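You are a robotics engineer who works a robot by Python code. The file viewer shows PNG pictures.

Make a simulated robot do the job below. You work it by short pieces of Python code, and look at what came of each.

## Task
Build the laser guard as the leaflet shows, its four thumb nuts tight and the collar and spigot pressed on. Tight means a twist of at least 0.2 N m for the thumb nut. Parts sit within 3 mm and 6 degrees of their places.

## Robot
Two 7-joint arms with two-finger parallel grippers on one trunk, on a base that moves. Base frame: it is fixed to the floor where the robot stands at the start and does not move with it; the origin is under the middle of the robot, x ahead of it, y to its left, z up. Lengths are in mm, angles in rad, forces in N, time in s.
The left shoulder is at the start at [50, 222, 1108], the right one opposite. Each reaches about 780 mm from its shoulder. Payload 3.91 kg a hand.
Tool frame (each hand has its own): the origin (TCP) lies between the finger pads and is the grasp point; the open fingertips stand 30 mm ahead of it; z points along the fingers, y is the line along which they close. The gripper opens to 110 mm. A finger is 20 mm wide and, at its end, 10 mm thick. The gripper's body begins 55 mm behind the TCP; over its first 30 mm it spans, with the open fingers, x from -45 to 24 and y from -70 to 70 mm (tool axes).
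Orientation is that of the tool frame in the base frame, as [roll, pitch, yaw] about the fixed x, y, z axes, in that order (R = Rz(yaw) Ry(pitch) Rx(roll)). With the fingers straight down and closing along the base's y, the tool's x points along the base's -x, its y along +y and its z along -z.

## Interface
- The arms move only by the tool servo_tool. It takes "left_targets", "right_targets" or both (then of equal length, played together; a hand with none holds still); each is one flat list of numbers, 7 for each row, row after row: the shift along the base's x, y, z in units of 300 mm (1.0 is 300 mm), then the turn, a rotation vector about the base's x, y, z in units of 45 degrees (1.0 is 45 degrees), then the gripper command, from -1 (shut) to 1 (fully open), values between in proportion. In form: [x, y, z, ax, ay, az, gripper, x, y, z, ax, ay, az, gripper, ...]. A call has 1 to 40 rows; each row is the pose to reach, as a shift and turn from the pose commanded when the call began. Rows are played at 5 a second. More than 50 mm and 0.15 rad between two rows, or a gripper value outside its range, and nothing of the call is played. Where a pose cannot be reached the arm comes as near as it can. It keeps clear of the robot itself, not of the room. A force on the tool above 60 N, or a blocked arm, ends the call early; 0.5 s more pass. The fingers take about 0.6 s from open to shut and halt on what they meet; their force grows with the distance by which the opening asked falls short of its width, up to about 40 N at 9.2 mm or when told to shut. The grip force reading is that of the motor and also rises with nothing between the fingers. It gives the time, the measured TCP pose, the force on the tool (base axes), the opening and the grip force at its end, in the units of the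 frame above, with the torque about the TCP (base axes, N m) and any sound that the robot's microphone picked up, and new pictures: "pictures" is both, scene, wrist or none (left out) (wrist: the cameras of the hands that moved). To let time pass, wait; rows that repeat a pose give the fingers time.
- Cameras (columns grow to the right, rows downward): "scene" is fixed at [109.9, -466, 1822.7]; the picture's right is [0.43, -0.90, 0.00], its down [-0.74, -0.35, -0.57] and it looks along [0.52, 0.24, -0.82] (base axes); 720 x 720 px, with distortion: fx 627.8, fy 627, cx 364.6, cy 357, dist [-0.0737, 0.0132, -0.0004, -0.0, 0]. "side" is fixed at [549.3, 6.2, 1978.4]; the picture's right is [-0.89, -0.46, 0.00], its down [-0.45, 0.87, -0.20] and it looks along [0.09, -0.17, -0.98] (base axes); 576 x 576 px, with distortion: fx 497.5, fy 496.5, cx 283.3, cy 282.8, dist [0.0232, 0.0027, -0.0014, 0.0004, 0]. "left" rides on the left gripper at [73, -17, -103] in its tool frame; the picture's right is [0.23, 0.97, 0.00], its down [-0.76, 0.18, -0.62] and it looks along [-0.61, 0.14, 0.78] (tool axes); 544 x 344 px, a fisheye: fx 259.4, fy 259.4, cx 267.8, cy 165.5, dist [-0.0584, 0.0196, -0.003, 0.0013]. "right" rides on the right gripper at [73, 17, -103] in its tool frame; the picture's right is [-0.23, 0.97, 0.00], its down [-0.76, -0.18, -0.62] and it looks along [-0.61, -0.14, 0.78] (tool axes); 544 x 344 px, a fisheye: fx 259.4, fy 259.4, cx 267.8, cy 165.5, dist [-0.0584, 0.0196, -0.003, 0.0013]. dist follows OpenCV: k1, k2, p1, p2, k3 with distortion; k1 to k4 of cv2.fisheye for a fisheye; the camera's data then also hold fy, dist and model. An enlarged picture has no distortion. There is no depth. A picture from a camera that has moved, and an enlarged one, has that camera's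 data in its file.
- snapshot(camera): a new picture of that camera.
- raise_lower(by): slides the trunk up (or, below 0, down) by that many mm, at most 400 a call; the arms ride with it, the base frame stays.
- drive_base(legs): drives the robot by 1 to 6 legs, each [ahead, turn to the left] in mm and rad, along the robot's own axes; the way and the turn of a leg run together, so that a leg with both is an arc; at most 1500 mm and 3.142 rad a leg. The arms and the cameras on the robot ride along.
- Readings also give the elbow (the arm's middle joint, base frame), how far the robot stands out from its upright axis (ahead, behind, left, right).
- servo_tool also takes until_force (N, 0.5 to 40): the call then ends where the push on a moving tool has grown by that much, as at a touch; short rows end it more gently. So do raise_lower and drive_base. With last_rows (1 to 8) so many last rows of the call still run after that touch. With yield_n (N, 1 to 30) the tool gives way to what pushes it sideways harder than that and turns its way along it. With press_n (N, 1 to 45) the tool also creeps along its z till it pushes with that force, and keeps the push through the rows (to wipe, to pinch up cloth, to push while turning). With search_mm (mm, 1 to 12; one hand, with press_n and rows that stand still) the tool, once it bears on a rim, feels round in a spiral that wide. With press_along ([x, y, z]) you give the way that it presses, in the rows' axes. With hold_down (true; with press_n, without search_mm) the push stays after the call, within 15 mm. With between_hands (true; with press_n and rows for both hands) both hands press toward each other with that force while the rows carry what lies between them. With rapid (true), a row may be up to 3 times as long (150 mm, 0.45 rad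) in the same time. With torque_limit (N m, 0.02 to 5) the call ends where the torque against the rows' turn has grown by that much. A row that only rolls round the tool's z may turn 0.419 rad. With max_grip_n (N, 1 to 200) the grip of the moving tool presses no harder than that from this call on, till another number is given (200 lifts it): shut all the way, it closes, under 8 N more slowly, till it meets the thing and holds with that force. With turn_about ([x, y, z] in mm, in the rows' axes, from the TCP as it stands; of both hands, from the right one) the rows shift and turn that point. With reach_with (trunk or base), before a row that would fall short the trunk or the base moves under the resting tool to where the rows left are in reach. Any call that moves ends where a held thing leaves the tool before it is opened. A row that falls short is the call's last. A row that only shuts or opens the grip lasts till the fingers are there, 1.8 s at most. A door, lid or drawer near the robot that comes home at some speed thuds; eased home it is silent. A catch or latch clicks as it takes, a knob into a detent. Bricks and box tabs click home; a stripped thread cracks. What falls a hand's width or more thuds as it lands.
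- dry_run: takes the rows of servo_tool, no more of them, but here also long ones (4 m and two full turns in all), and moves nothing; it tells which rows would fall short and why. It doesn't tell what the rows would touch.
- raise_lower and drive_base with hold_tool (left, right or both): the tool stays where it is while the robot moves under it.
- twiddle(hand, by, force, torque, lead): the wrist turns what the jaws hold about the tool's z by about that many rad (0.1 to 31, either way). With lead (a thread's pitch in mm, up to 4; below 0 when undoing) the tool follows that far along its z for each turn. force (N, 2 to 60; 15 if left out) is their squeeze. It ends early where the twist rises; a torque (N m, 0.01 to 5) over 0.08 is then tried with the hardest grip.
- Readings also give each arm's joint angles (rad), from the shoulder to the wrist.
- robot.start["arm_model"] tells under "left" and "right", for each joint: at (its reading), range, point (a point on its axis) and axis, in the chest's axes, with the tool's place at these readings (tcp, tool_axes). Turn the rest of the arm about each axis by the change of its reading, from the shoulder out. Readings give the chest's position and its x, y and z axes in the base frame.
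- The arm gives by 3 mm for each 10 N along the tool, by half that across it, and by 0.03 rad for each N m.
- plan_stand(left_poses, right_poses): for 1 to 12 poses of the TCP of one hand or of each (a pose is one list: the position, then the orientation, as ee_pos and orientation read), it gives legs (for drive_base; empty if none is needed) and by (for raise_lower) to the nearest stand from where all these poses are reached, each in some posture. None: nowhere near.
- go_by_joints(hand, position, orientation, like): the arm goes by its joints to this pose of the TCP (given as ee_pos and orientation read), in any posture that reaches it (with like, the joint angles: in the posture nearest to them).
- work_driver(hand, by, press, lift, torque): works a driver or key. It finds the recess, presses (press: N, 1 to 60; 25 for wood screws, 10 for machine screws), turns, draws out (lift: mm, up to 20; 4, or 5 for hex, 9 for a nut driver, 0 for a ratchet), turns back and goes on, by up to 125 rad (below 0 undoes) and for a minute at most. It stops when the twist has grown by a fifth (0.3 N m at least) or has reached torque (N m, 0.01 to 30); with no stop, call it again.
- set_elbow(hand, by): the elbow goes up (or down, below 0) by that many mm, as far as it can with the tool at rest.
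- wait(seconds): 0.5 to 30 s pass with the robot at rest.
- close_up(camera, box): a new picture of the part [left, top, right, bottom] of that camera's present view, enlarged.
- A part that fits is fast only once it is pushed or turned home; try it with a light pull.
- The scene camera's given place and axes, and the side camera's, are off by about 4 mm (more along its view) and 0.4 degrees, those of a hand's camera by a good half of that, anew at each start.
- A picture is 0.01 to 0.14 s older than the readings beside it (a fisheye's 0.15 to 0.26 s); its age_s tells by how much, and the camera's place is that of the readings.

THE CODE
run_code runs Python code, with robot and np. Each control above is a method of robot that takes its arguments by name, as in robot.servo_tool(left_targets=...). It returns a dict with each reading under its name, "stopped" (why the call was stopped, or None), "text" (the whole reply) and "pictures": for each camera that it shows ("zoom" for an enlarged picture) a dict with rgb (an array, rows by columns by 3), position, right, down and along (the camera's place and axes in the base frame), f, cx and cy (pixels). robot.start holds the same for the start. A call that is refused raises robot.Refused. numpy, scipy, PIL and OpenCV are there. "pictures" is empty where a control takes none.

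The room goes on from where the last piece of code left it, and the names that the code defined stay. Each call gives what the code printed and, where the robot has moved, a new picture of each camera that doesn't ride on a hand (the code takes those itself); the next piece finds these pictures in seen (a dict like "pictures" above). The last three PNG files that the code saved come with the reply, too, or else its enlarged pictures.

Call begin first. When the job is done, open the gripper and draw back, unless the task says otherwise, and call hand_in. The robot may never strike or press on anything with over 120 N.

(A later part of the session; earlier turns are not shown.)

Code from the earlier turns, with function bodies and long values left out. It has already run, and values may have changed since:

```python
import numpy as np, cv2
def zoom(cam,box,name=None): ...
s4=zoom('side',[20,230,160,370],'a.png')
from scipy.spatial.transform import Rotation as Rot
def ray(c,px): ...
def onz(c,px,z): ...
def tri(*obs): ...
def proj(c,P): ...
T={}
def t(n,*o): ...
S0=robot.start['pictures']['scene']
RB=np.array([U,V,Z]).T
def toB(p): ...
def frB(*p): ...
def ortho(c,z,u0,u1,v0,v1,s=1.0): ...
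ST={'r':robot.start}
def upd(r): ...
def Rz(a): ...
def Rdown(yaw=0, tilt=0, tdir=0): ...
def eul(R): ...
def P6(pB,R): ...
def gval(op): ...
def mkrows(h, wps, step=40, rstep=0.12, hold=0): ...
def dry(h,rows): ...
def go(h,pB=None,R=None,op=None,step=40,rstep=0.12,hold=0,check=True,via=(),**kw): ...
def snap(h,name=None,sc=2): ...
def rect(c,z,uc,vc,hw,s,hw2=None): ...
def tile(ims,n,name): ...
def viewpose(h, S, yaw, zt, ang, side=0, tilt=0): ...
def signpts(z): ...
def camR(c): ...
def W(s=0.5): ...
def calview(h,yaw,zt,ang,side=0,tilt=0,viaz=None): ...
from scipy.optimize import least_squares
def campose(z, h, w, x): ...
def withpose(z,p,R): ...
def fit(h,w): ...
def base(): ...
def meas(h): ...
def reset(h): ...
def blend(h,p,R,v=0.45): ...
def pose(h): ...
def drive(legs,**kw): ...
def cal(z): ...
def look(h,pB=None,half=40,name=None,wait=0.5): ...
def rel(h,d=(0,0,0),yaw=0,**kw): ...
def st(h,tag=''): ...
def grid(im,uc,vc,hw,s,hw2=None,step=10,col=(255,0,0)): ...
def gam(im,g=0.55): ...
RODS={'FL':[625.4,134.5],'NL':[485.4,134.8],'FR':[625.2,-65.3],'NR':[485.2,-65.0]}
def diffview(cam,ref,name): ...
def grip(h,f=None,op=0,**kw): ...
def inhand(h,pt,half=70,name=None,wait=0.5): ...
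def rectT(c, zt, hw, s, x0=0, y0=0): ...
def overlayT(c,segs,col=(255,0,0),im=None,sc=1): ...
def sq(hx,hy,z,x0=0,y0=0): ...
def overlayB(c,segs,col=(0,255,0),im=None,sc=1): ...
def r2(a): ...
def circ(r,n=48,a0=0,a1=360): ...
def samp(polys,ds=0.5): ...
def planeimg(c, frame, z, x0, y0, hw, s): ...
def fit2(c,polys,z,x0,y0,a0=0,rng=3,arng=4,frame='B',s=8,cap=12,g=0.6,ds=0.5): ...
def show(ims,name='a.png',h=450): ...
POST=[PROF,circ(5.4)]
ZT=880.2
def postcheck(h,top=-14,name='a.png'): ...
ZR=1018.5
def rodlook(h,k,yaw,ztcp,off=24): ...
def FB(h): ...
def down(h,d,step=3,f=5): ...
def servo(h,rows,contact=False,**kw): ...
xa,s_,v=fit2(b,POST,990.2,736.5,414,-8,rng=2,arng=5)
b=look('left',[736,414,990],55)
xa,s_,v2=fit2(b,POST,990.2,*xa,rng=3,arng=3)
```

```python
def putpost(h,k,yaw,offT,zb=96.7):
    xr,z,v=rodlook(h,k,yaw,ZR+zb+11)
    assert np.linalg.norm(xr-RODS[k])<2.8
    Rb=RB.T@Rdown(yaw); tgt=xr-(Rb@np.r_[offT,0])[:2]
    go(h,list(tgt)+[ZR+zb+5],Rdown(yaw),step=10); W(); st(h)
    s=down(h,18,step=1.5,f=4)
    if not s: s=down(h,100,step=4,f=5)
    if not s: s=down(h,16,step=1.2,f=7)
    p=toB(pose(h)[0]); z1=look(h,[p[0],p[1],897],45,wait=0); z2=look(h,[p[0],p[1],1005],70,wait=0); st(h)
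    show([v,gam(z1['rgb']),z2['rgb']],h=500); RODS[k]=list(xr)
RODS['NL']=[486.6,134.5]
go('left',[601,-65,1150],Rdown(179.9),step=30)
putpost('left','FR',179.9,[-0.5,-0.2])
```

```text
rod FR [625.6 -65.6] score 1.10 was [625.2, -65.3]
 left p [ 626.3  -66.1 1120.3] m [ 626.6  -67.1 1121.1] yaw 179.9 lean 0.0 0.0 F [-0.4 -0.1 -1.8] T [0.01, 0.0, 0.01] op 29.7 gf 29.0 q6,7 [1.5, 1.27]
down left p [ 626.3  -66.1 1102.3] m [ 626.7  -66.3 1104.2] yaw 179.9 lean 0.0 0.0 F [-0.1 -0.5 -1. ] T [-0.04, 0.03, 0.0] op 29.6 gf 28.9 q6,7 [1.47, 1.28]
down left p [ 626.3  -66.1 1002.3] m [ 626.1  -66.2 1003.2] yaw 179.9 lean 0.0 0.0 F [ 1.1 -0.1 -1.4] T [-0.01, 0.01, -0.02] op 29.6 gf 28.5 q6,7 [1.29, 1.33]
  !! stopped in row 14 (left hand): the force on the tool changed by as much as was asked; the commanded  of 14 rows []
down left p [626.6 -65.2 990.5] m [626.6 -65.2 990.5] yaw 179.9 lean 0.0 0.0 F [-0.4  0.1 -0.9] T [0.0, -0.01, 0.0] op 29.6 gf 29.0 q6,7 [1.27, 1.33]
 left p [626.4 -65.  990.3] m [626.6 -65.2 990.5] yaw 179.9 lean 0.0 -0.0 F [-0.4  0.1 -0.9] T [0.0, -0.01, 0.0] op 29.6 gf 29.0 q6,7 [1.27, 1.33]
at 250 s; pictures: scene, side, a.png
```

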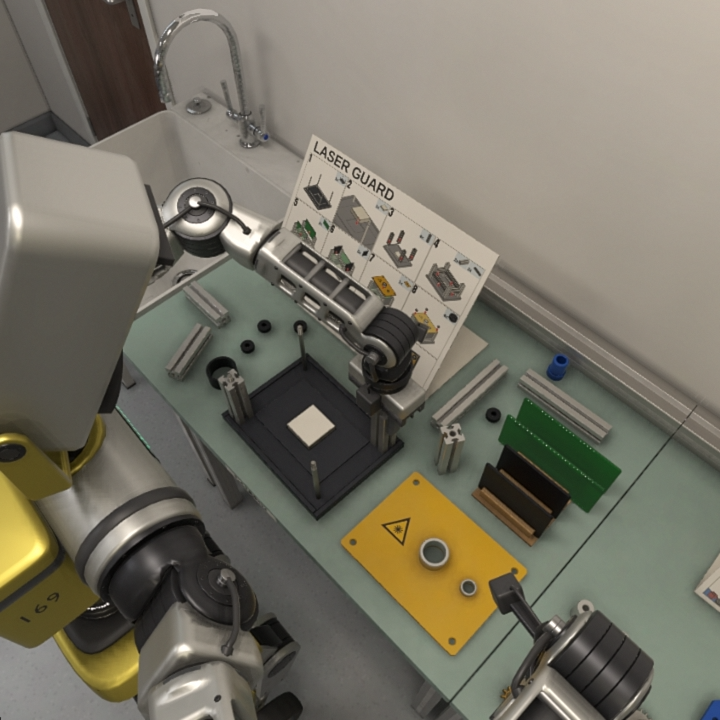

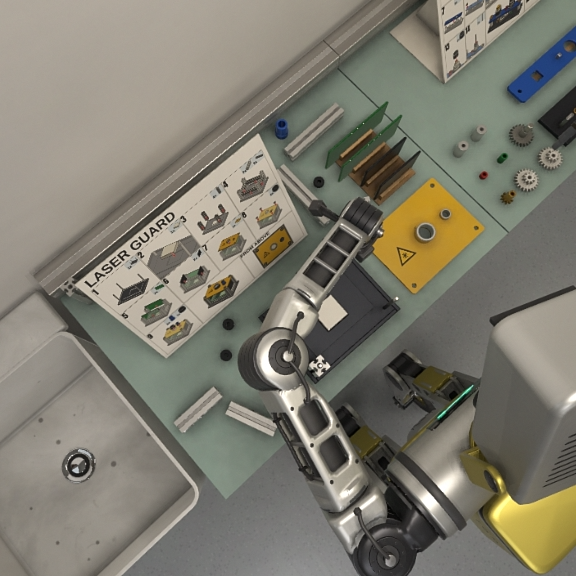

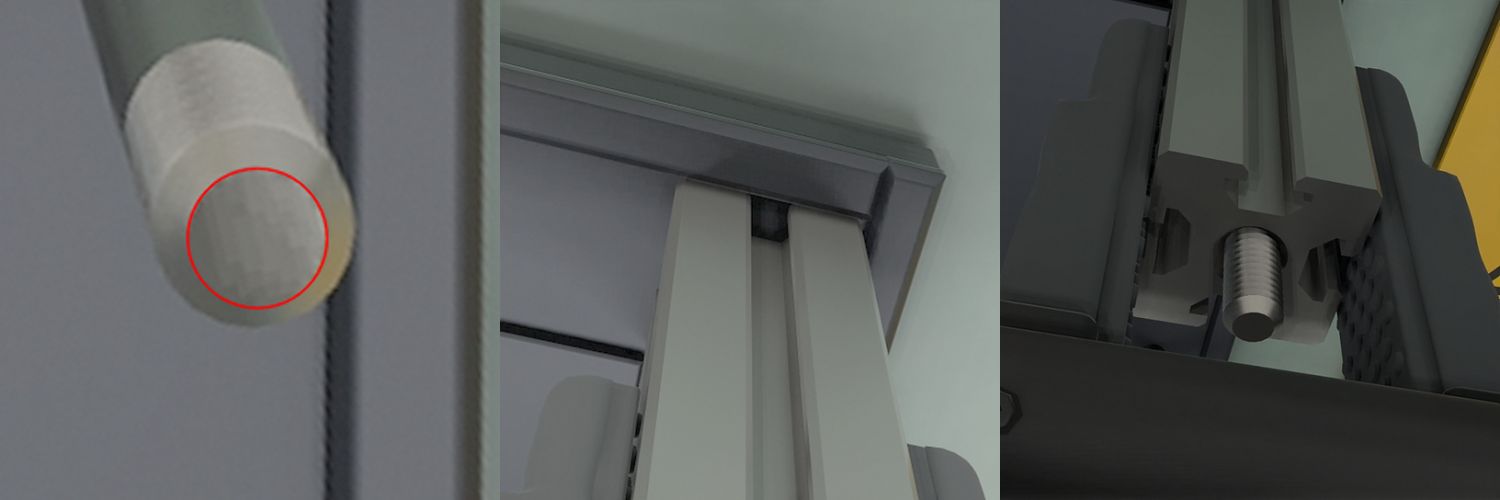

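```python
grip('left',op=55); rel('left',[0,0,30],step=10); rel('left',[0,0,90])
go('left',[640,420,1150],Rdown(180))
go('right',[660,-165,1100],Rdown(-180),op=55,via=[([560,-300,1130],Rdown(-130))])
b=look('right',[676,-158,990],40); st('right')
res=[fit2(b,POST,990.2,676,-158.5,a,rng=4,arng=8) for a in range(-40,45,16)]
xa,s_,v=max(res,key=lambda r:r[1]); print(xa,s_); show([b['rgb'],v])
```

```text
right p [ 659.6 -164.4 1100. ] m [ 658.9 -164.6 1099.6] yaw -179.9 lean 0.1 0.0 F [-0.2  0.7  0.2] T [-0.02, -0.03, 0.0] op 55.2 gf 0.1 q6,7 [1.24, 0.75]
[ 677.1 -160.   -29.3] 2.2710680470699662
at 259 s; pictures: scene, side, a.png
```

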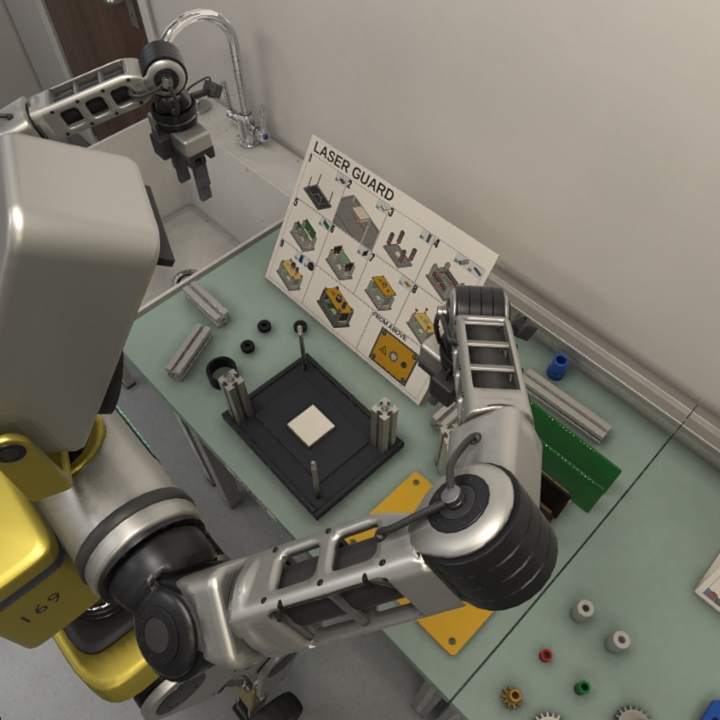

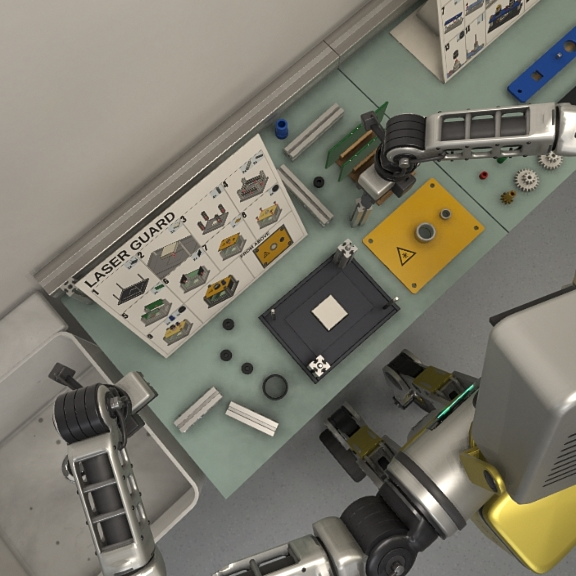

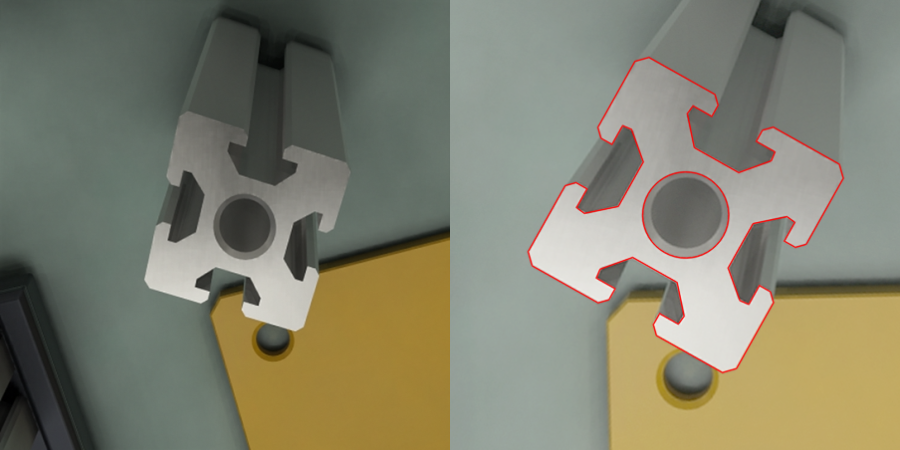

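```python
go('right',[xa[0],xa[1],1090],Rdown(-180+xa[2]),op=50)
go('right',[xa[0],xa[1],1035],Rdown(-180+xa[2]),step=15)
b=look('right',[xa[0],xa[1],990],55); st('right')
xb,s_,v2=fit2(b,POST,990.2,*xa,rng=3,arng=3); print(xb,s_)
assert s_>1.1 and np.linalg.norm(xb[:2]-xa[:2])<2
go('right',[xb[0],xb[1],976],Rdown(-180+xb[2]),step=8,until_force=5); st('right')
grip('right',30); W(); st('right','grip')
rel('right',[0,0,20],step=7); go('right',[520,-130,1150],Rdown(-180),via=[([677,-160,1090],None),([660,-160,1150],None)],step=30); st('right')
xin,zin,z2=postcheck('right')
```

```text
right p [ 677.5 -160.3 1034.6] m [ 678.2 -159.6 1034.4] yaw 150.6 lean 0.1 -0.0 F [-0.3 -0.2 -0.5] T [0.03, -0.03, 0.0] op 50.3 gf 0.0 q6,7 [1.18, 1.32]
[ 676.5 -159.6  -29.1] 2.334779342866486
 right p [ 676.2 -159.9  976.3] m [ 675.4 -160.7  977.2] yaw 150.9 lean 0.0 -0.0 F [-0.4  0.  -0.1] T [-0.03, -0.02, 0.01] op 50.3 gf 0.1 q6,7 [1.08, 1.36]
grip right p [ 676.2 -159.9  976.3] m [ 675.5 -160.4  977.1] yaw 150.9 lean 0.0 -0.0 F [0.4 0.3 0.1] T [-0.02, -0.03, 0.03] op 30.2 gf 27.8 q6,7 [1.08, 1.36]
 right p [ 519.9 -130.3 1149.8] m [ 519.7 -130.6 1149.4] yaw -179.8 lean 0.0 0.1 F [-0.5  0.  -1.7] T [-0.01, 0.02, 0.01] op 30.2 gf 27.4 q6,7 [1.42, 1.19]
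top in tool [ 1.2  0.2 -0. ] z -12.5 score 1.49
at 271 s; pictures: scene, side, a.png
```

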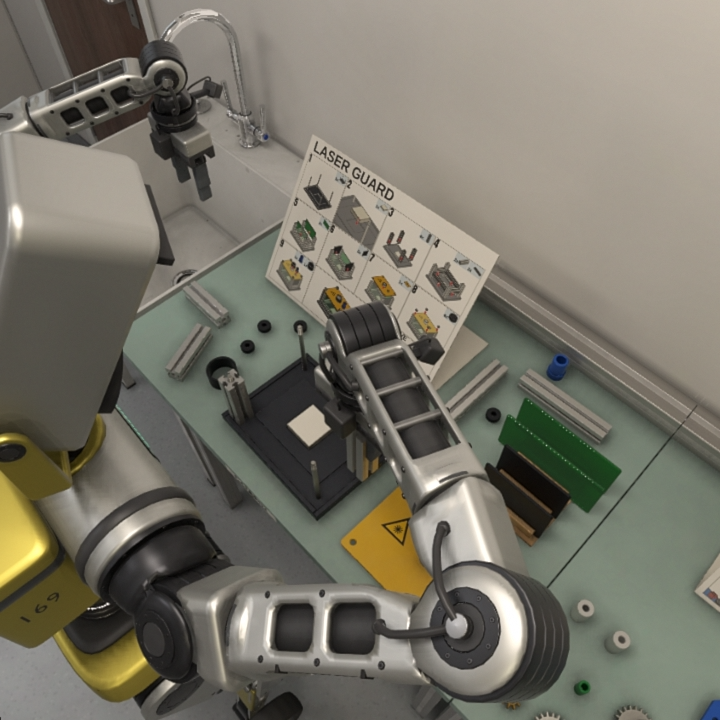

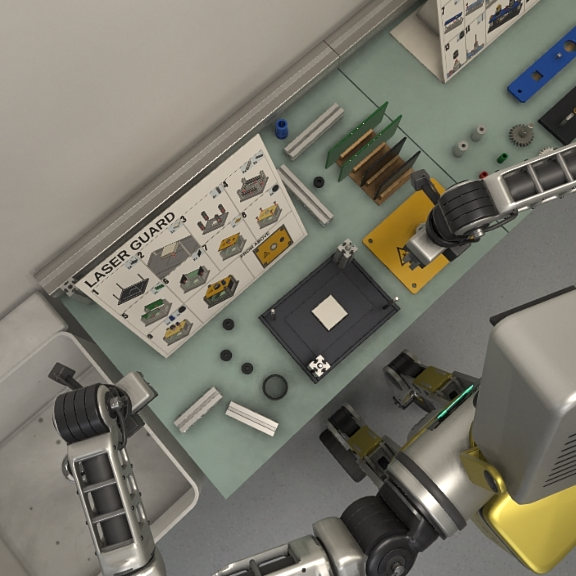

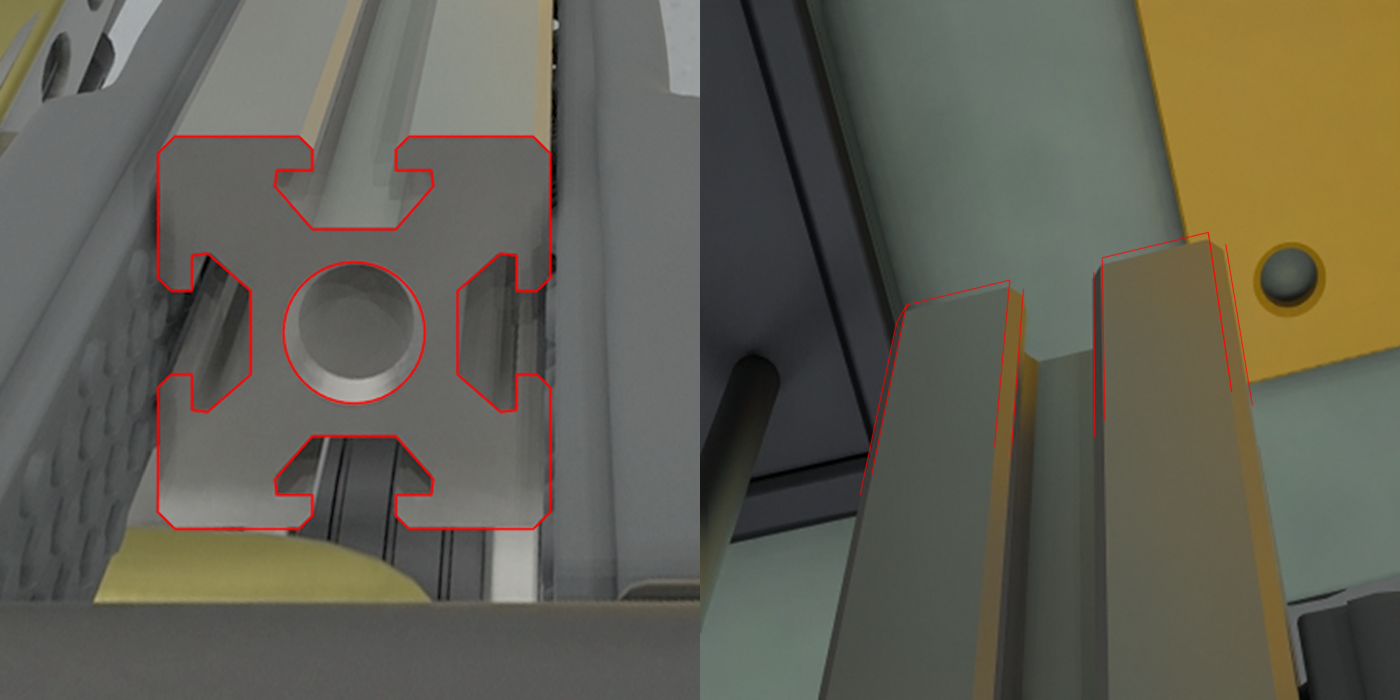

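```python
go('right',[461,-65,1150],Rdown(-180.1),step=30)
putpost('right','NR',-180.1,[0.65,0.1],97.2)
```

```text
rod NR [486.5 -65.7] score 1.10 was [485.2, -65.0]
 right p [ 485.9  -65.8 1120.8] m [ 485.7  -66.2 1121. ] yaw 179.8 lean 0.0 -0.0 F [ 0.4 -0.1 -1.5] T [-0.04, -0.03, -0.03] op 30.2 gf 27.6 q6,7 [1.27, 1.47]
down right p [ 485.9  -65.8 1102.8] m [ 484.   -65.4 1103.1] yaw 179.8 lean 0.0 -0.0 F [ 0.1  0.3 -2.3] T [0.01, 0.02, 0.0] op 30.2 gf 27.7 q6,7 [1.25, 1.51]
  !!  of 25 rows ['right hand out of reach, approached as far as the arm can: row 22 (row 22: joint 1, 2 at its end (1 is at the shoulder); short by 5.0 mm and 0.0 rad)']
down right p [ 485.9  -65.8 1002.8] m [ 485.1  -66.4 1019.1] yaw 179.8 lean 0.0 -0.0 F [-0.9  2.8 -1.2] T [0.02, -0.01, 0.02] op 30.2 gf 28.0 q6,7 [1.24, 1.68]
  !! stopped in row 10 (right hand): the force on the tool changed by as much as was asked; the commanded of 14 rows []
down right p [ 486.4  -66.6 1011.8] m [ 486.3  -66.7 1011.9] yaw 179.6 lean 0.0 0.3 F [-0.1  0.6 -0.8] T [-0.02, 0.01, -0.04] op 30.2 gf 26.9 q6,7 [1.2, 1.68]
 right p [ 486.9  -66.2 1012.1] m [ 486.3  -66.7 1011.9] yaw 179.6 lean -0.0 0.4 F [-0.1  0.6 -0.8] T [-0.02, 0.01, -0.04] op 30.2 gf 26.9 q6,7 [1.2, 1.68]
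at 286 s; pictures: scene, side, a.png
```

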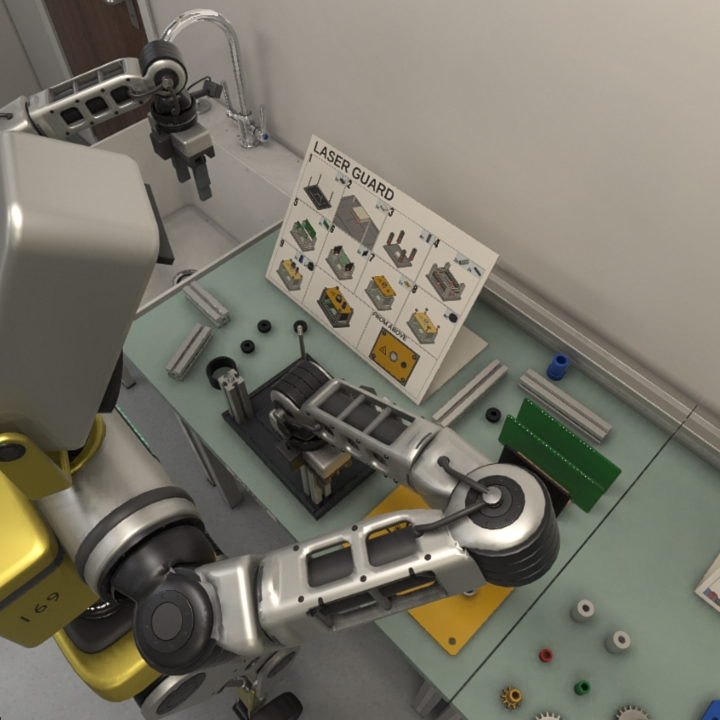

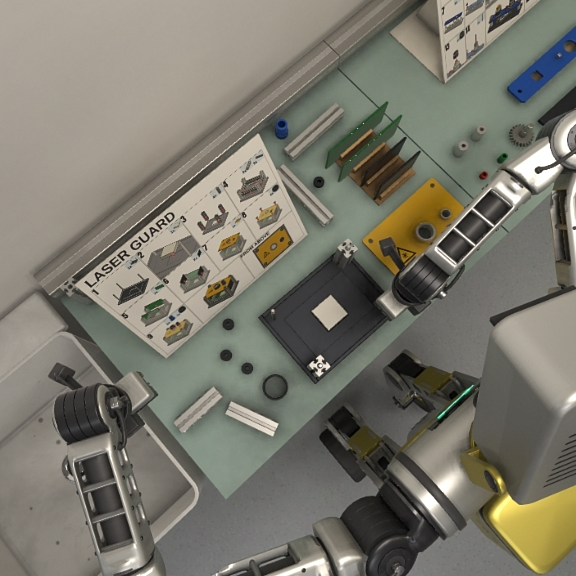

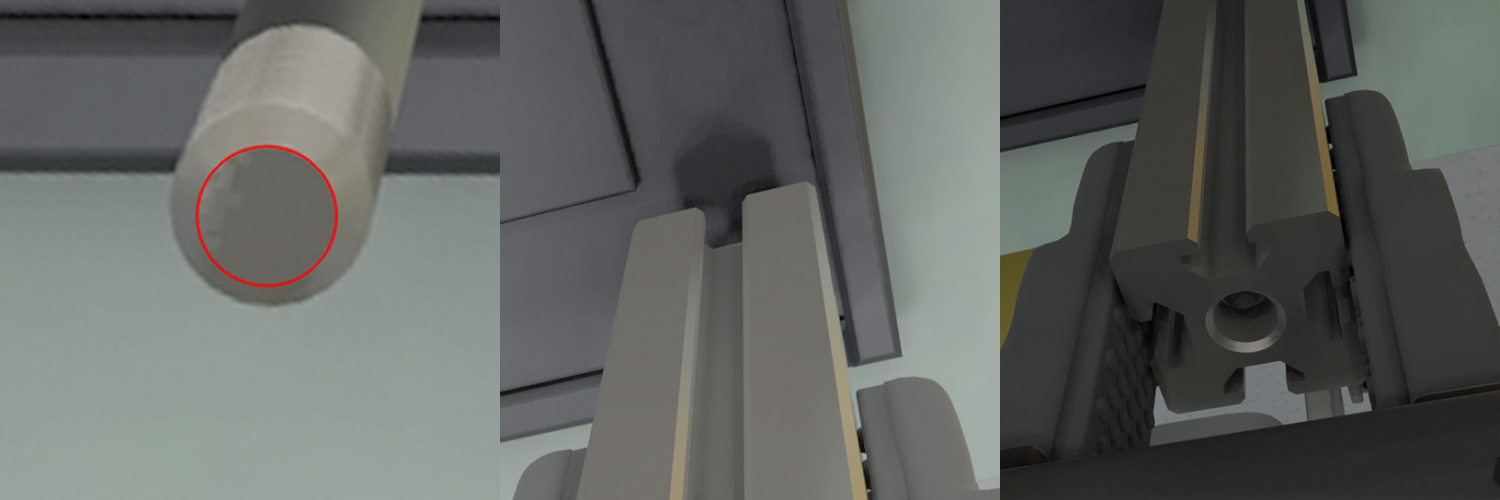

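```python
print(ST['r']['right_joint angles'],ST['r']['right_elbow'])
def trunk(by,**kw):
    r=upd(robot.raise_lower(by=by,**kw))
    if r['stopped']: print('  !!',r['stopped'])
    W(0.5); reset('left'); reset('right'); return r
r=trunk(-15,until_force=5); st('right')
if not r['stopped']: r=trunk(-9,until_force=6); st('right')
p=toB(pose('right')[0]); z1=look('right',[p[0],p[1],897],45,wait=0); z2=look('right',[p[0],p[1],1005],70,wait=0); st('right')
show([gam(z1['rgb']),z2['rgb']],h=500)
```

```text
[-1.164, 2.567, 1.162, 2.342, -1.442, 1.204, 1.676] [331.9, -497.1, 1299.8]
 right p [486.2 -65.  997.2] m [486.2 -65.  997.2] yaw 179.6 lean 0.0 0.4 F [ 0.4  2.1 -1.6] T [-0.01, 0.02, -0.02] op 30.2 gf 27.6 q6,7 [1.2, 1.68]
  !! the force on the tool changed by as much as was asked; the commanded pose is now the measured one
 right p [486.4 -66.3 991.6] m [486.4 -66.3 991.6] yaw 179.6 lean 0.0 0.3 F [-0.1  0.9 -2.6] T [-0.02, -0.03, 0.0] op 30.2 gf 27.6 q6,7 [1.21, 1.68]
 right p [486.6 -66.3 992.3] m [486.4 -66.3 991.6] yaw 179.6 lean -0.0 0.3 F [-0.1  0.9 -2.6] T [-0.02, -0.03, 0.0] op 30.2 gf 27.6 q6,7 [1.21, 1.68]
at 290 s; pictures: scene, side, a.png
```

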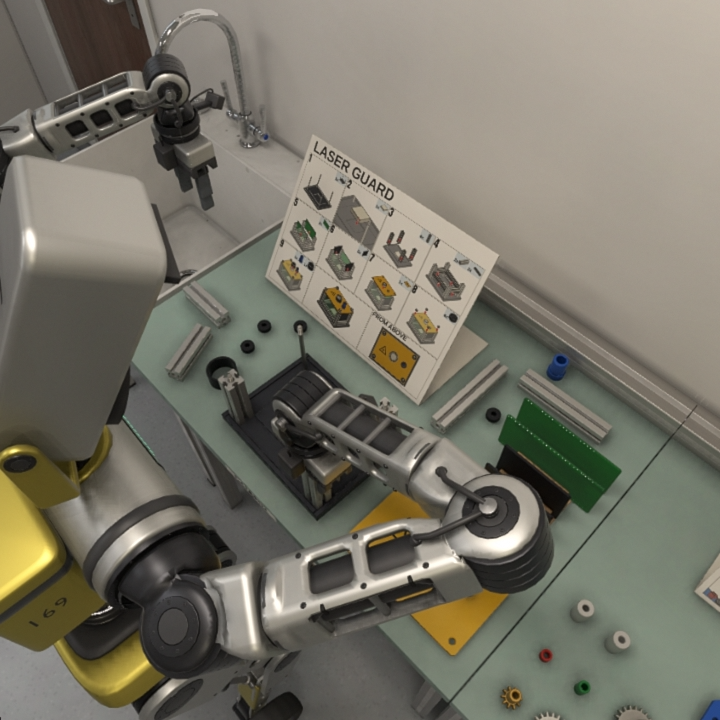

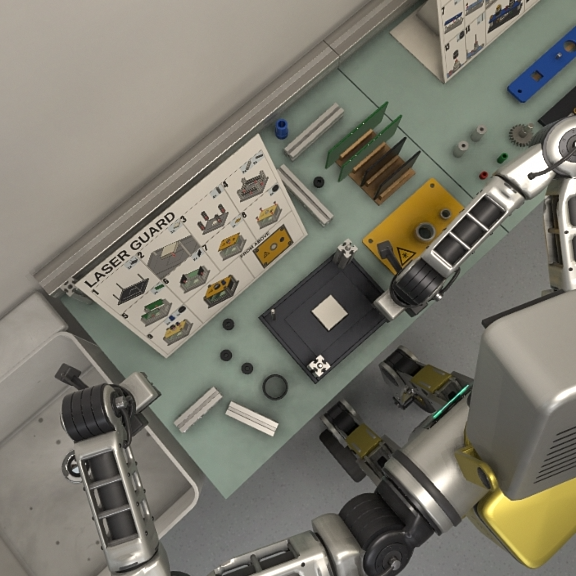

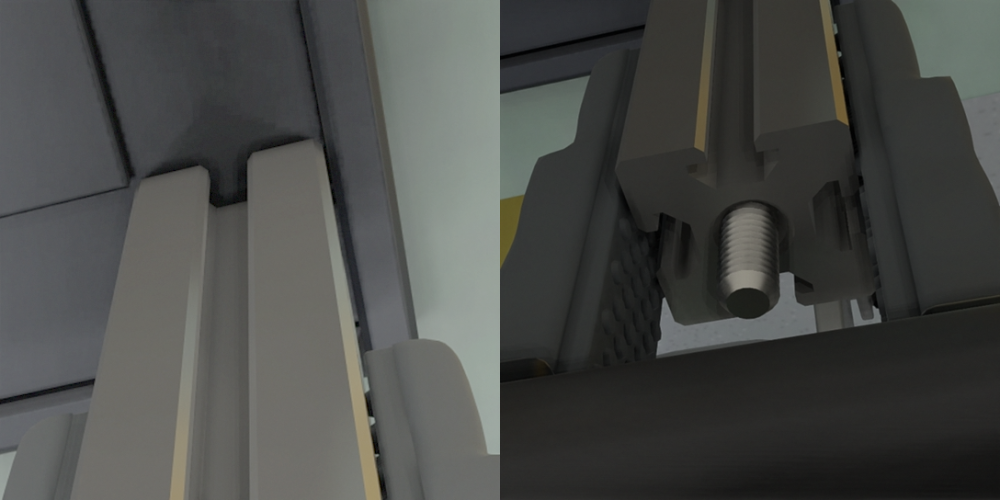

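```python
grip('right',op=55); trunk(40); rel('right',[0,0,100])
go('right',[520,-330,1160],Rdown(-180)); st('right'); print(ST['r']['right_joint angles'],ST['r']['right_elbow'], ST['r']['left_joint angles'])
def gj(h,pB,R,like=None):
    kw={} if like is None else {'like':[float(x) for x in like]}
    r=upd(robot.go_by_joints(hand=h,position=frB(pB).tolist(),orientation=eul(R),**kw)); 
    if r['stopped']: print('  !!',r['stopped'])
    W(0.5); reset(h); st(h); print(ST['r'][h+'_joint angles'],toB(ST['r'][h+'_elbow'])); return r
try: gj('right',[560,-330,1160],Rdown(-180),[1.9,1.1,-1.75,1.8,-1.3,1.6,0.4])
except robot.Refused as e: print(e)
go('left',[740,460,1150],Rdown(0,25,0),via=[([650,450,1170],Rdown(90))],op=110); st('left')
cD=look('left',name='a.png'); zD1=look('left',[935,411,970],45,'b.png',wait=0)
```

```text
right p [ 520.2 -330.2 1160. ] m [ 520.4 -330.4 1160.1] yaw 179.9 lean 0.0 0.2 F [ 0.7 -0.5  0.2] T [0.0, -0.03, 0.0] op 55.3 gf 0.1 q6,7 [1.85, 0.67]
[-0.682, 1.693, 1.08, 2.101, -1.276, 1.854, 0.67] [91.7, -562.7, 1263.7] [2.133, 1.147, -1.88, 1.574, -1.346, 1.775, 0.419]
 right p [ 559.7 -329.7 1160.2] m [ 559.7 -329.7 1160.2] yaw -179.9 lean -0.0 0.0 F [-0.7  0.6  0.1] T [-0.01, 0.02, 0.02] op 55.3 gf 0.1 q6,7 [1.85, 0.64]
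[-1.087, 1.794, 1.452, 1.96, -1.332, 1.854, 0.635] [ 327.1 -476.9 1263.5]
 left p [ 741.3  459.4 1150.3] m [ 742.1  459.1 1150.5] yaw 0.1 lean 25.0 0.1 F [0.1 0.4 0.7] T [-0.01, -0.0, -0.02] op 109.9 gf 0.1 q6,7 [1.31, -2.86]
at 309 s; pictures: scene, side, a.png, b.png
```

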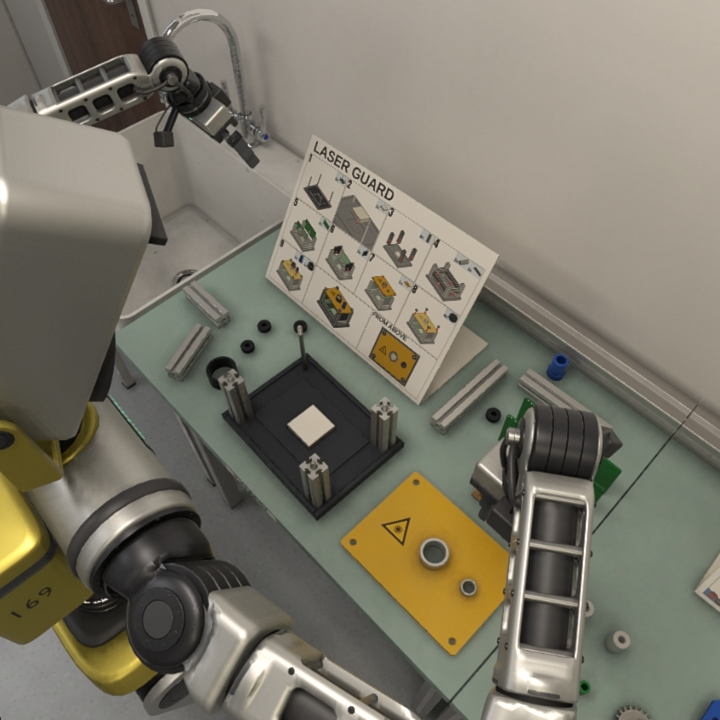

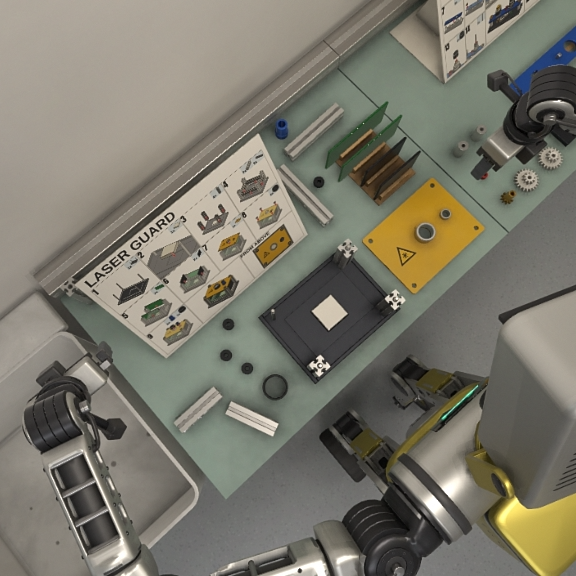

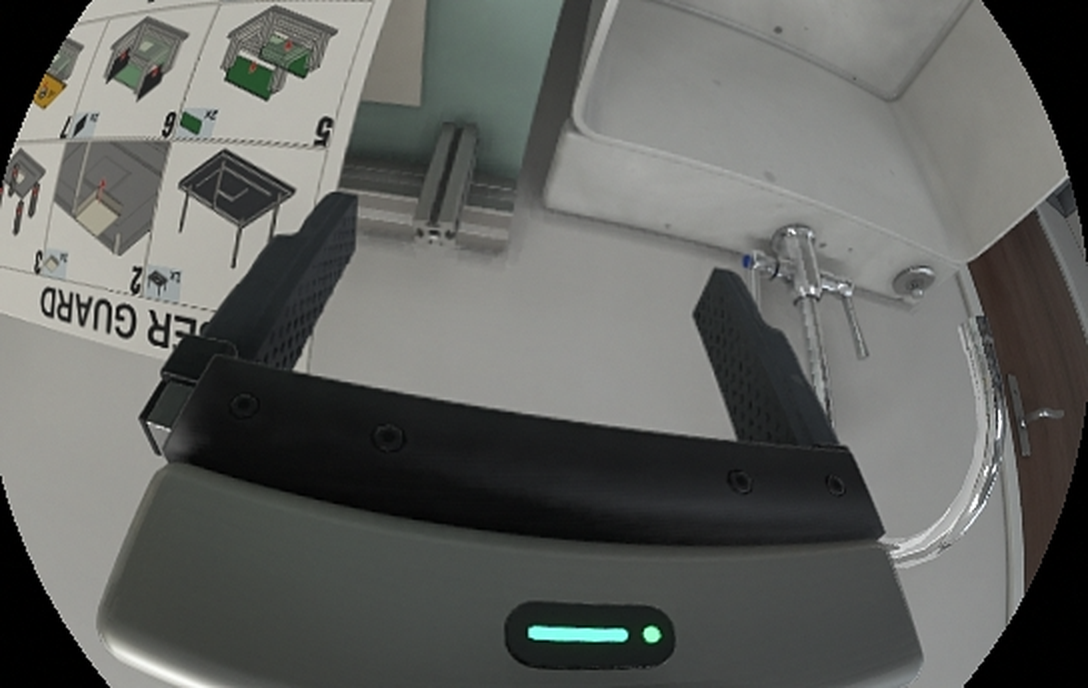

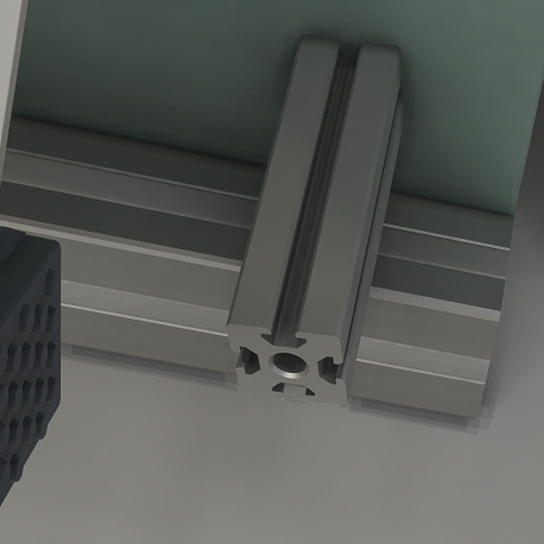

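```python
res=[fit2(zD1,POST,990.2,935,411,a,rng=5,arng=8) for a in range(-40,45,16)]
xd,s_,v=max(res,key=lambda r:r[1]); print(xd,s_); show([v],'a.png')
def tb(n,*o):
    p,e=tri(*o); print(n,toB(p),e); return toB(p)
print('rail foot',toB(onz(zD1,(513,216),ZT)))
tb('rail top front',(zD1,(501,312)),(s4,(127,272)))
tb('rail top back',(zD1,(481,418)),(s4,(57,187)))
print('foot corner',toB(onz(cD,(421/2,105/2),ZT)))
for px in [(372/2,3/2),(345/2,155/2),(309/2,372/2)]:
    o,d=ray(cD,px); o=toB(o); d=toB(d)
    # plane of leaflet
    A=toB(T['leaf BL']);n=np.cross(toB(T['leaf BR'])-A,toB(T['leaf TR'])-A); print('leaflet edge',o+d*((A-o)@n)/(d@n))
tb('tap knob',(cD,(747/2,261/2)),(S0,(265,137)))
tb('tap base',(cD,(795/2,240/2)),(S0,(248,143)))
tb('tap lever end',(cD,(863/2,355/2)),(S0,(223,82)))
tb('sink corner',(cD,(545/2,207/2)),(s4,(65,255)))
tb('sink corner2',(cD,(566/2,125/2)),(s4,(195,400)))
zt1=look('left',[930,700,1150],110,'b.png',wait=0)
```

```text
[935.  410.5   8. ] 1.451562467458348
rail foot [977.7 468.3 880.2]
rail top front [970.1 467.3 927.7] [1.03, 1.03]
rail top back [1032.5  469.8  925.4] [1.61, 1.61]
foot corner [907.5 373.  880.2]
leaflet edge [763.4 358.7 967.1]
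leaflet edge [ 807.5  370.  1043.8]
leaflet edge [ 860.4  372.  1135.2]
tap knob [967.8 697.3 918.5] [1.9, 1.9]
tap base [957.3 760.9 876.6] [4.49, 4.49]
tap lever end [963.7 839.3 999.4] [0.51, 0.51]
sink corner [1029.2  503.3  861.8] [0.54, 0.54]
sink corner2 [918.  497.  857.8] [0.26, 0.26]
at 309 s; pictures: a.png, b.png
```

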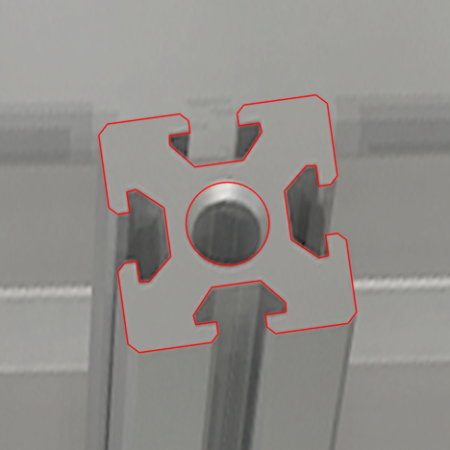

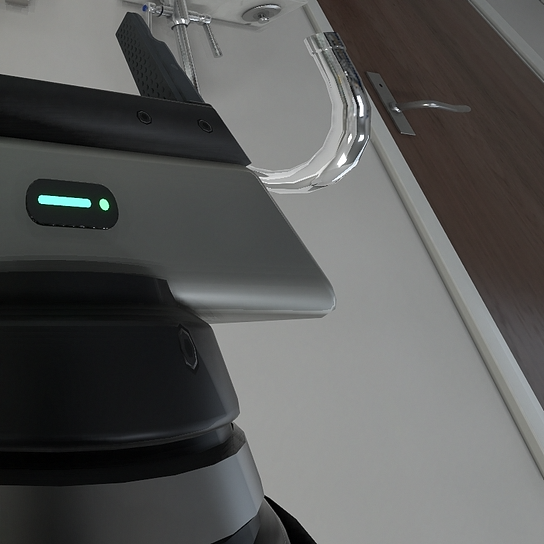

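```python
go('left',[560,400,1170],Rdown(90),via=[([700,460,1170],Rdown(10))])
go('right',[330,-480,1120],Rdown(-270),op=110); st('right')
u1=look('right',[330,0,450],120,'a.png')
go('right',[250,-520,1020],Rdown(-285)); st('right')
u2=look('right',[330,0,450],120,'b.png')
u3=zoom('side',[300,330,480,510],'c.png'); base()
```

```text
right p [ 330.3 -480.4 1119.5] m [ 330.4 -480.7 1119.2] yaw 89.9 lean 0.1 0.1 F [-0.4  0.3 -0.2] T [0.01, 0.0, 0.01] op 109.4 gf 0.1 q6,7 [1.48, 1.33]
Traceback (most recent call last):
  File "code48", line 5, in <module>
    go('right',[250,-520,1020],Rdown(-285)); st('right')
    ~~^^^^^^^^^^^^^^^^^^^^^^^^^^^^^^^^^^^^^
  File "code14", line 8, in go
    if not d['text'].startswith('every'): raise RuntimeError(d['text'])
                                          ^^^^^^^^^^^^^^^^^^^^^^^^^^^^^
RuntimeError: right hand would fall short: row 4 (row 4: joint 2 at its end (1 is at the shoulder); short by 17.0 mm and 0.035 rad; another posture of the arm reaches the last pose; with reach_with the robot looks for a place from which the rows are in reach)
at 318 s; pictures: scene, side, a.png
```

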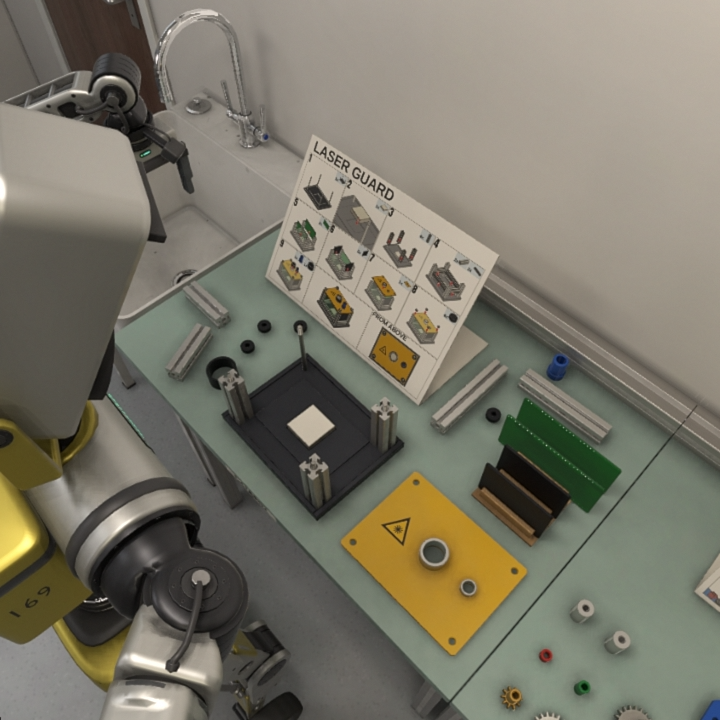

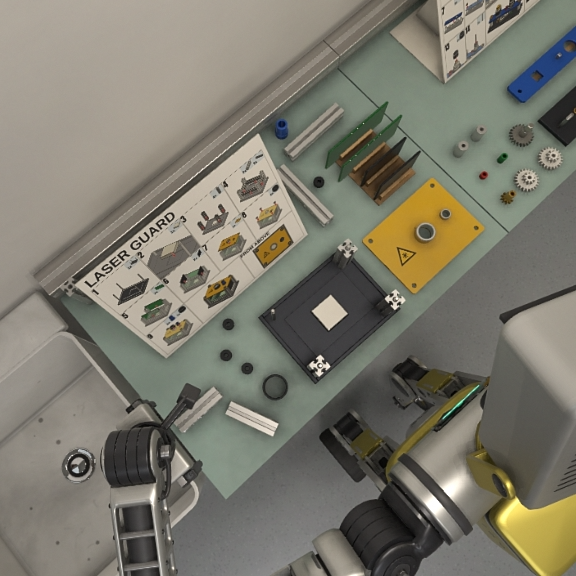

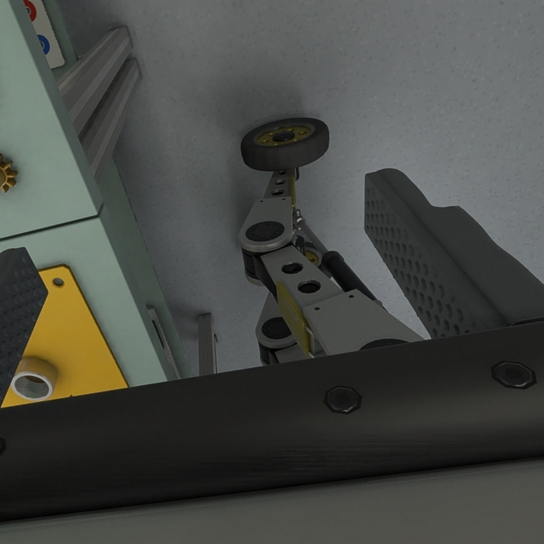

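```python
def onplane(c,px,axis,val):
    o,d=ray(c,px); o=toB(o); d=toB(d); return o+d*(val-o[axis])/d[axis]
print('knee',onplane(u1,(240,238),1,-115),'wheel',onplane(u1,(242,152),1,-150),'shelf',onplane(u1,(136,218),2,300),onplane(u1,(136,218),2,500), 'leg',onplane(u1,(130,28),2,0))
AM=robot.start['arm_model']
def fk(h,q):
    m=AM[h]; R=np.eye(3); t=np.zeros(3); pts=[]
    for i in range(7):
        p=np.array(m['point'][i]); pts.append(R@p+t); Ri=Rot.from_rotvec(np.array(m['axis'][i])/np.linalg.norm(m['axis'][i])*(q[i]-m['at'][i])).as_matrix()
        t=R@(p-Ri@p)+t; R=R@Ri
    return R@np.array(m['tcp'])+t, R@np.array(m['tool_axes']).T, np.array(pts)
def chest(b=None):
    if b is None: return np.array(ST['r']['chest position']),np.array(ST['r']['chest axes'])
    return frB(b[0],b[1],b[3]),Rz(b[2])@RB
for h in ('left','right'):
    c,Rc=chest(); p,R,pts=fk(h,ST['r'][h+'_joint angles']); print(h,toB(c+Rc@p),toB(pose(h)[0]),np.degrees(Rot.from_matrix(Rc@R@pose(h)[1].T).as_rotvec()),ST['r'][h+'_joint angles'],toB(c+Rc@pts[3]))
def ik(h,pB,R,q0,b=None,w=0.02):
    c,Rc=chest(b); pt=Rc.T@(frB(pB)-c); Rt=Rc.T@R; rg=np.array(AM[h]['range']); q0=np.clip(q0,rg[:,0]+.01,rg[:,1]-.01)
    def res(q):
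        p,Rq,_=fk(h,q); return np.r_[(p-pt)/10,Rot.from_matrix(Rq@Rt.T).as_rotvec()*20,w*(q-q0)]
    s=least_squares(res,q0,bounds=(rg[:,0],rg[:,1])); pts=fk(h,s.x)[2]
    return s.x,np.linalg.norm(s.fun[:6]),toB(c+Rc@pts[3]),toB(c+Rc@pts[5])
RDg=Rdown(98,30,278)
for b in [(215,300,-35,1220),(230,300,-35,1220),(240,300,-30,1200),(240,250,-35,1200),(250,330,-25,1200)]:
    for pz in ([935,410,976],[935,440,1100]):
        q,e,el,wr=ik('left',pz,RDg,[2,1,-1.8,1,-1.3,1.3,-1.3],b); print(b,np.round(q,2).tolist(),round(e,2),el,wr)
q,e,el,wr=ik('right',[500,-330,1160],Rdown(-180),[1.9,1.1,-1.75,1.8,-1.3,1.6,0.4]); print(np.round(q,2).tolist(),e,el,wr)
```

```text
knee [ 319.6 -115.   451.5] wheel [ 279.5 -150.   100.2] shelf [ 538.  -130.5  300. ] [ 489.5 -222.1  500. ] leg [ 482.  -450.6    0. ]
left [ 201.2  545.  1170.4] [ 560.5  400.1 1169.7] [ 0.1 -0.1 44.1] [2.217, 1.361, -1.838, 1.941, -1.314, 1.861, -0.969] [ -66.4  480.3 1272.6]
right [ 649.1 -246.8 1119.9] [ 330.7 -479.8 1119.3] [ 0. -0. 44.] [1.134, 2.459, -1.161, 2.164, -1.223, 1.482, 1.328] [ 390.7 -375.1 1328.2]
(215, 300, -35, 1220) [1.51, 1.12, -1.8, 0.88, -0.89, 1.12, -1.26] 0.0 [ 651.9  582.7 1206.1] [ 921.8  504.1 1140.5]
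(215, 300, -35, 1220) [1.82, 1.19, -1.81, 0.89, -1.02, 1.4, -1.16] 0.0 [ 641.4  600.6 1247.6] [ 921.8  534.1 1264.5]
(230, 300, -35, 1220) [1.55, 1.19, -1.85, 1.01, -0.91, 1.07, -1.21] 0.0 [ 658.6  599.  1211.6] [ 921.8  504.1 1140.5]
(230, 300, -35, 1220) [1.86, 1.25, -1.84, 1.01, -1.04, 1.38, -1.1] 0.0 [ 646.   617.5 1246.8] [ 921.8  534.1 1264.5]
(240, 300, -30, 1200) [1.58, 1.08, -1.82, 1.01, -0.95, 1.11, -1.15] 0.0 [ 657.9  607.1 1196.2] [ 921.8  504.1 1140.5]
(240, 300, -30, 1200) [1.86, 1.12, -1.8, 0.98, -1.02, 1.4, -1.08] 0.0 [ 647.7  620.5 1237.1] [ 921.8  534.1 1264.5]
(240, 250, -35, 1200) [1.64, 1.3, -1.9, 1.05, -0.91, 1.15, -1.26] 0.0 [ 649.4  579.1 1200.1] [ 921.8  504.1 1140.5]
(240, 250, -35, 1200) [1.94, 1.34, -1.83, 0.99, -1.08, 1.49, -1.16] 0.0 [ 640.8  588.4 1226.9] [ 921.8  534.1 1264.5]
(250, 330, -25, 1200) [1.56, 0.89, -1.78, 0.98, -0.99, 1.09, -1.08] 0.0 [ 664.7  624.5 1192.7] [ 921.8  504.1 1140.5]
(250, 330, -25, 1200) [1.81, 0.95, -1.78, 0.97, -1.01, 1.36, -1.02] 0.0 [ 654.4  640.4 1241.3] [ 921.8  534.1 1264.5]
[1.49, 2.57, -1.13, 2.16, -1.26, 2.01, 0.43] 8.522797223320065 [ 342.7 -386.9 1256.5] [ 601.1 -292.1 1343.5]
at 318 s; pictures: none, as the robot has not moved
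```

```python
def chest(b=None):
    if b is None: return np.array(ST['r']['chest position']),np.array(ST['r']['chest axes']).T
    return frB(b[0],b[1],b[3]),Rz(b[2])@RB
for h in ('left','right'):
    c,Rc=chest(); p,R,pts=fk(h,ST['r'][h+'_joint angles']); print(h,toB(c+Rc@p),toB(pose(h)[0]),toB(c+Rc@pts[3]))
tb('spout',(cD,(978/2,322/2)),(S0,(167,103)))
go('right',[470,-330,1150],Rdown(-180)); print(ST['r']['right_joint angles'],toB(ST['r']['right_elbow']))
go('left',[520,370,1165],Rdown(100)); print(ST['r']['left_joint angles'],toB(ST['r']['left_elbow']))
u,v,hd=base()
a=np.arctan2(260-v,232-u); d=np.hypot(260-v,232-u)
drive([[0,a-hd],[d,0]])
u,v,hd=base()
```

```text
left [ 558.8  400.4 1170.4] [ 560.5  400.1 1169.7] [ 321.6  540.3 1272.6]
right [ 329.1 -479.8 1119.9] [ 330.7 -479.8 1119.3] [  54.3 -392.  1328.2]
spout [ 762.9  728.9 1084.6] [1.22, 1.22]
[1.051, 1.649, -0.613, 2.281, -1.251, 1.873, 0.695] [ 248.9 -488.7 1248.8]
[2.234, 1.424, -1.801, 2.145, -1.253, 1.871, -0.63] [ 308.8  544.3 1261.9]
base [203.4  31.9] hd -0.5 chest z 1228.8 out [385.0, 293.0, 577.0, 584.0]
  !! clock: 331.3
left_ee_pos: [137.2, 551.9, 1165.0]
left_orientation: [-3.14, -0.001, -0.317]
left_ft_force: [-0.2, 1.0, -0.3]
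left_ft_torque: [0.02, -0.02, 0.0]
left_opening: 109.9
left_gripper_force: 0.1
left_joint angles: [2.231, 1.422, -1.801, 2.14, -1.253, 1.869, -0.635]
left_elbow: [-112.2, 446.1, 1265.8]
right_ee_pos: [730.7, 175.4, 1148.9]
right_orientation: [3.136, -0.001, 1.073]
right_ft_force: [-0.1, -0.3, 0.2]
right_ft_torque: [0.03, 0.02, -0.04]
right_opening: 109.4
right_gripper_force: 0.1
right_joint angles: [1.049, 1.653, -0.613, 2.281, -1.25, 1.873, 0.696]
right_elbow: [765.9, -93.6, 1247.1]
trunk travel left (down, up): [-471.0, 12.0]
robot x, y, heading: [284.5, 111.3, 1.071]
stands out: [386.0, 293.0, 577.0, 584.0]
chest position: [286.0, 111.7, 1228.0]
chest axes: [[0.4784, 0.8781, 0.0], [-0.8781, 0.4784, 0.0], [0.0, 0.0, 1.0]]
stops so far: 1
stopped in leg 2: the robot was blocked (the scanner: something stands in the base's way); the commanded pose is now the measured one
base [222.8 209. ] hd 83.2 chest z 1228.0 out [386.0, 293.0, 577.0, 584.0]
base [222.8 209. ] hd 83.2 chest z 1228.0 out [386.0, 293.0, 577.0, 584.0]
at 332 s; pictures: scene, side
```

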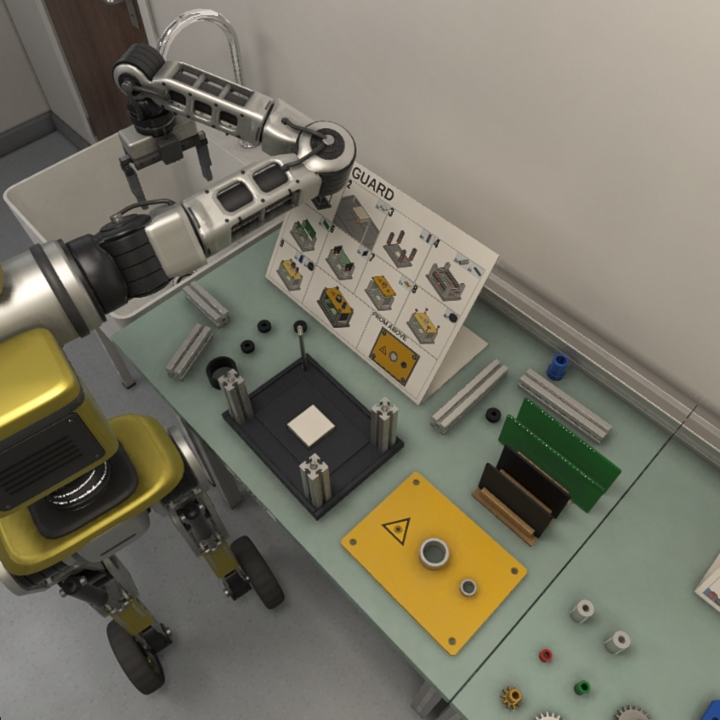

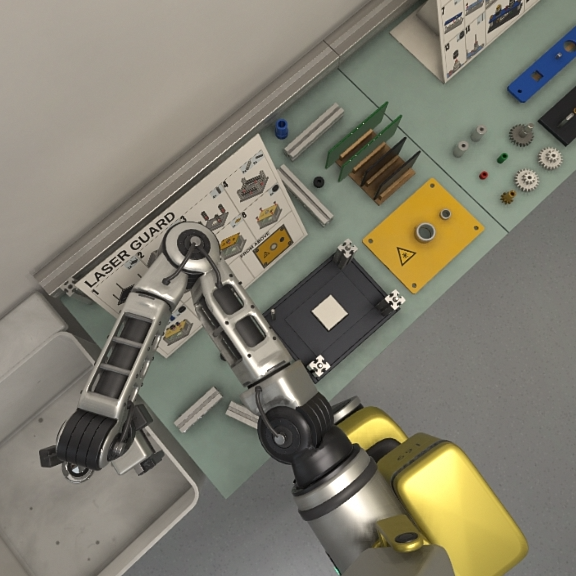

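```python
h1=zoom('scene',[90,380,270,560],'a.png'); h2=zoom('side',[300,360,420,480],'b.png')
```

```text
at 332 s; pictures: a.png, b.png
```

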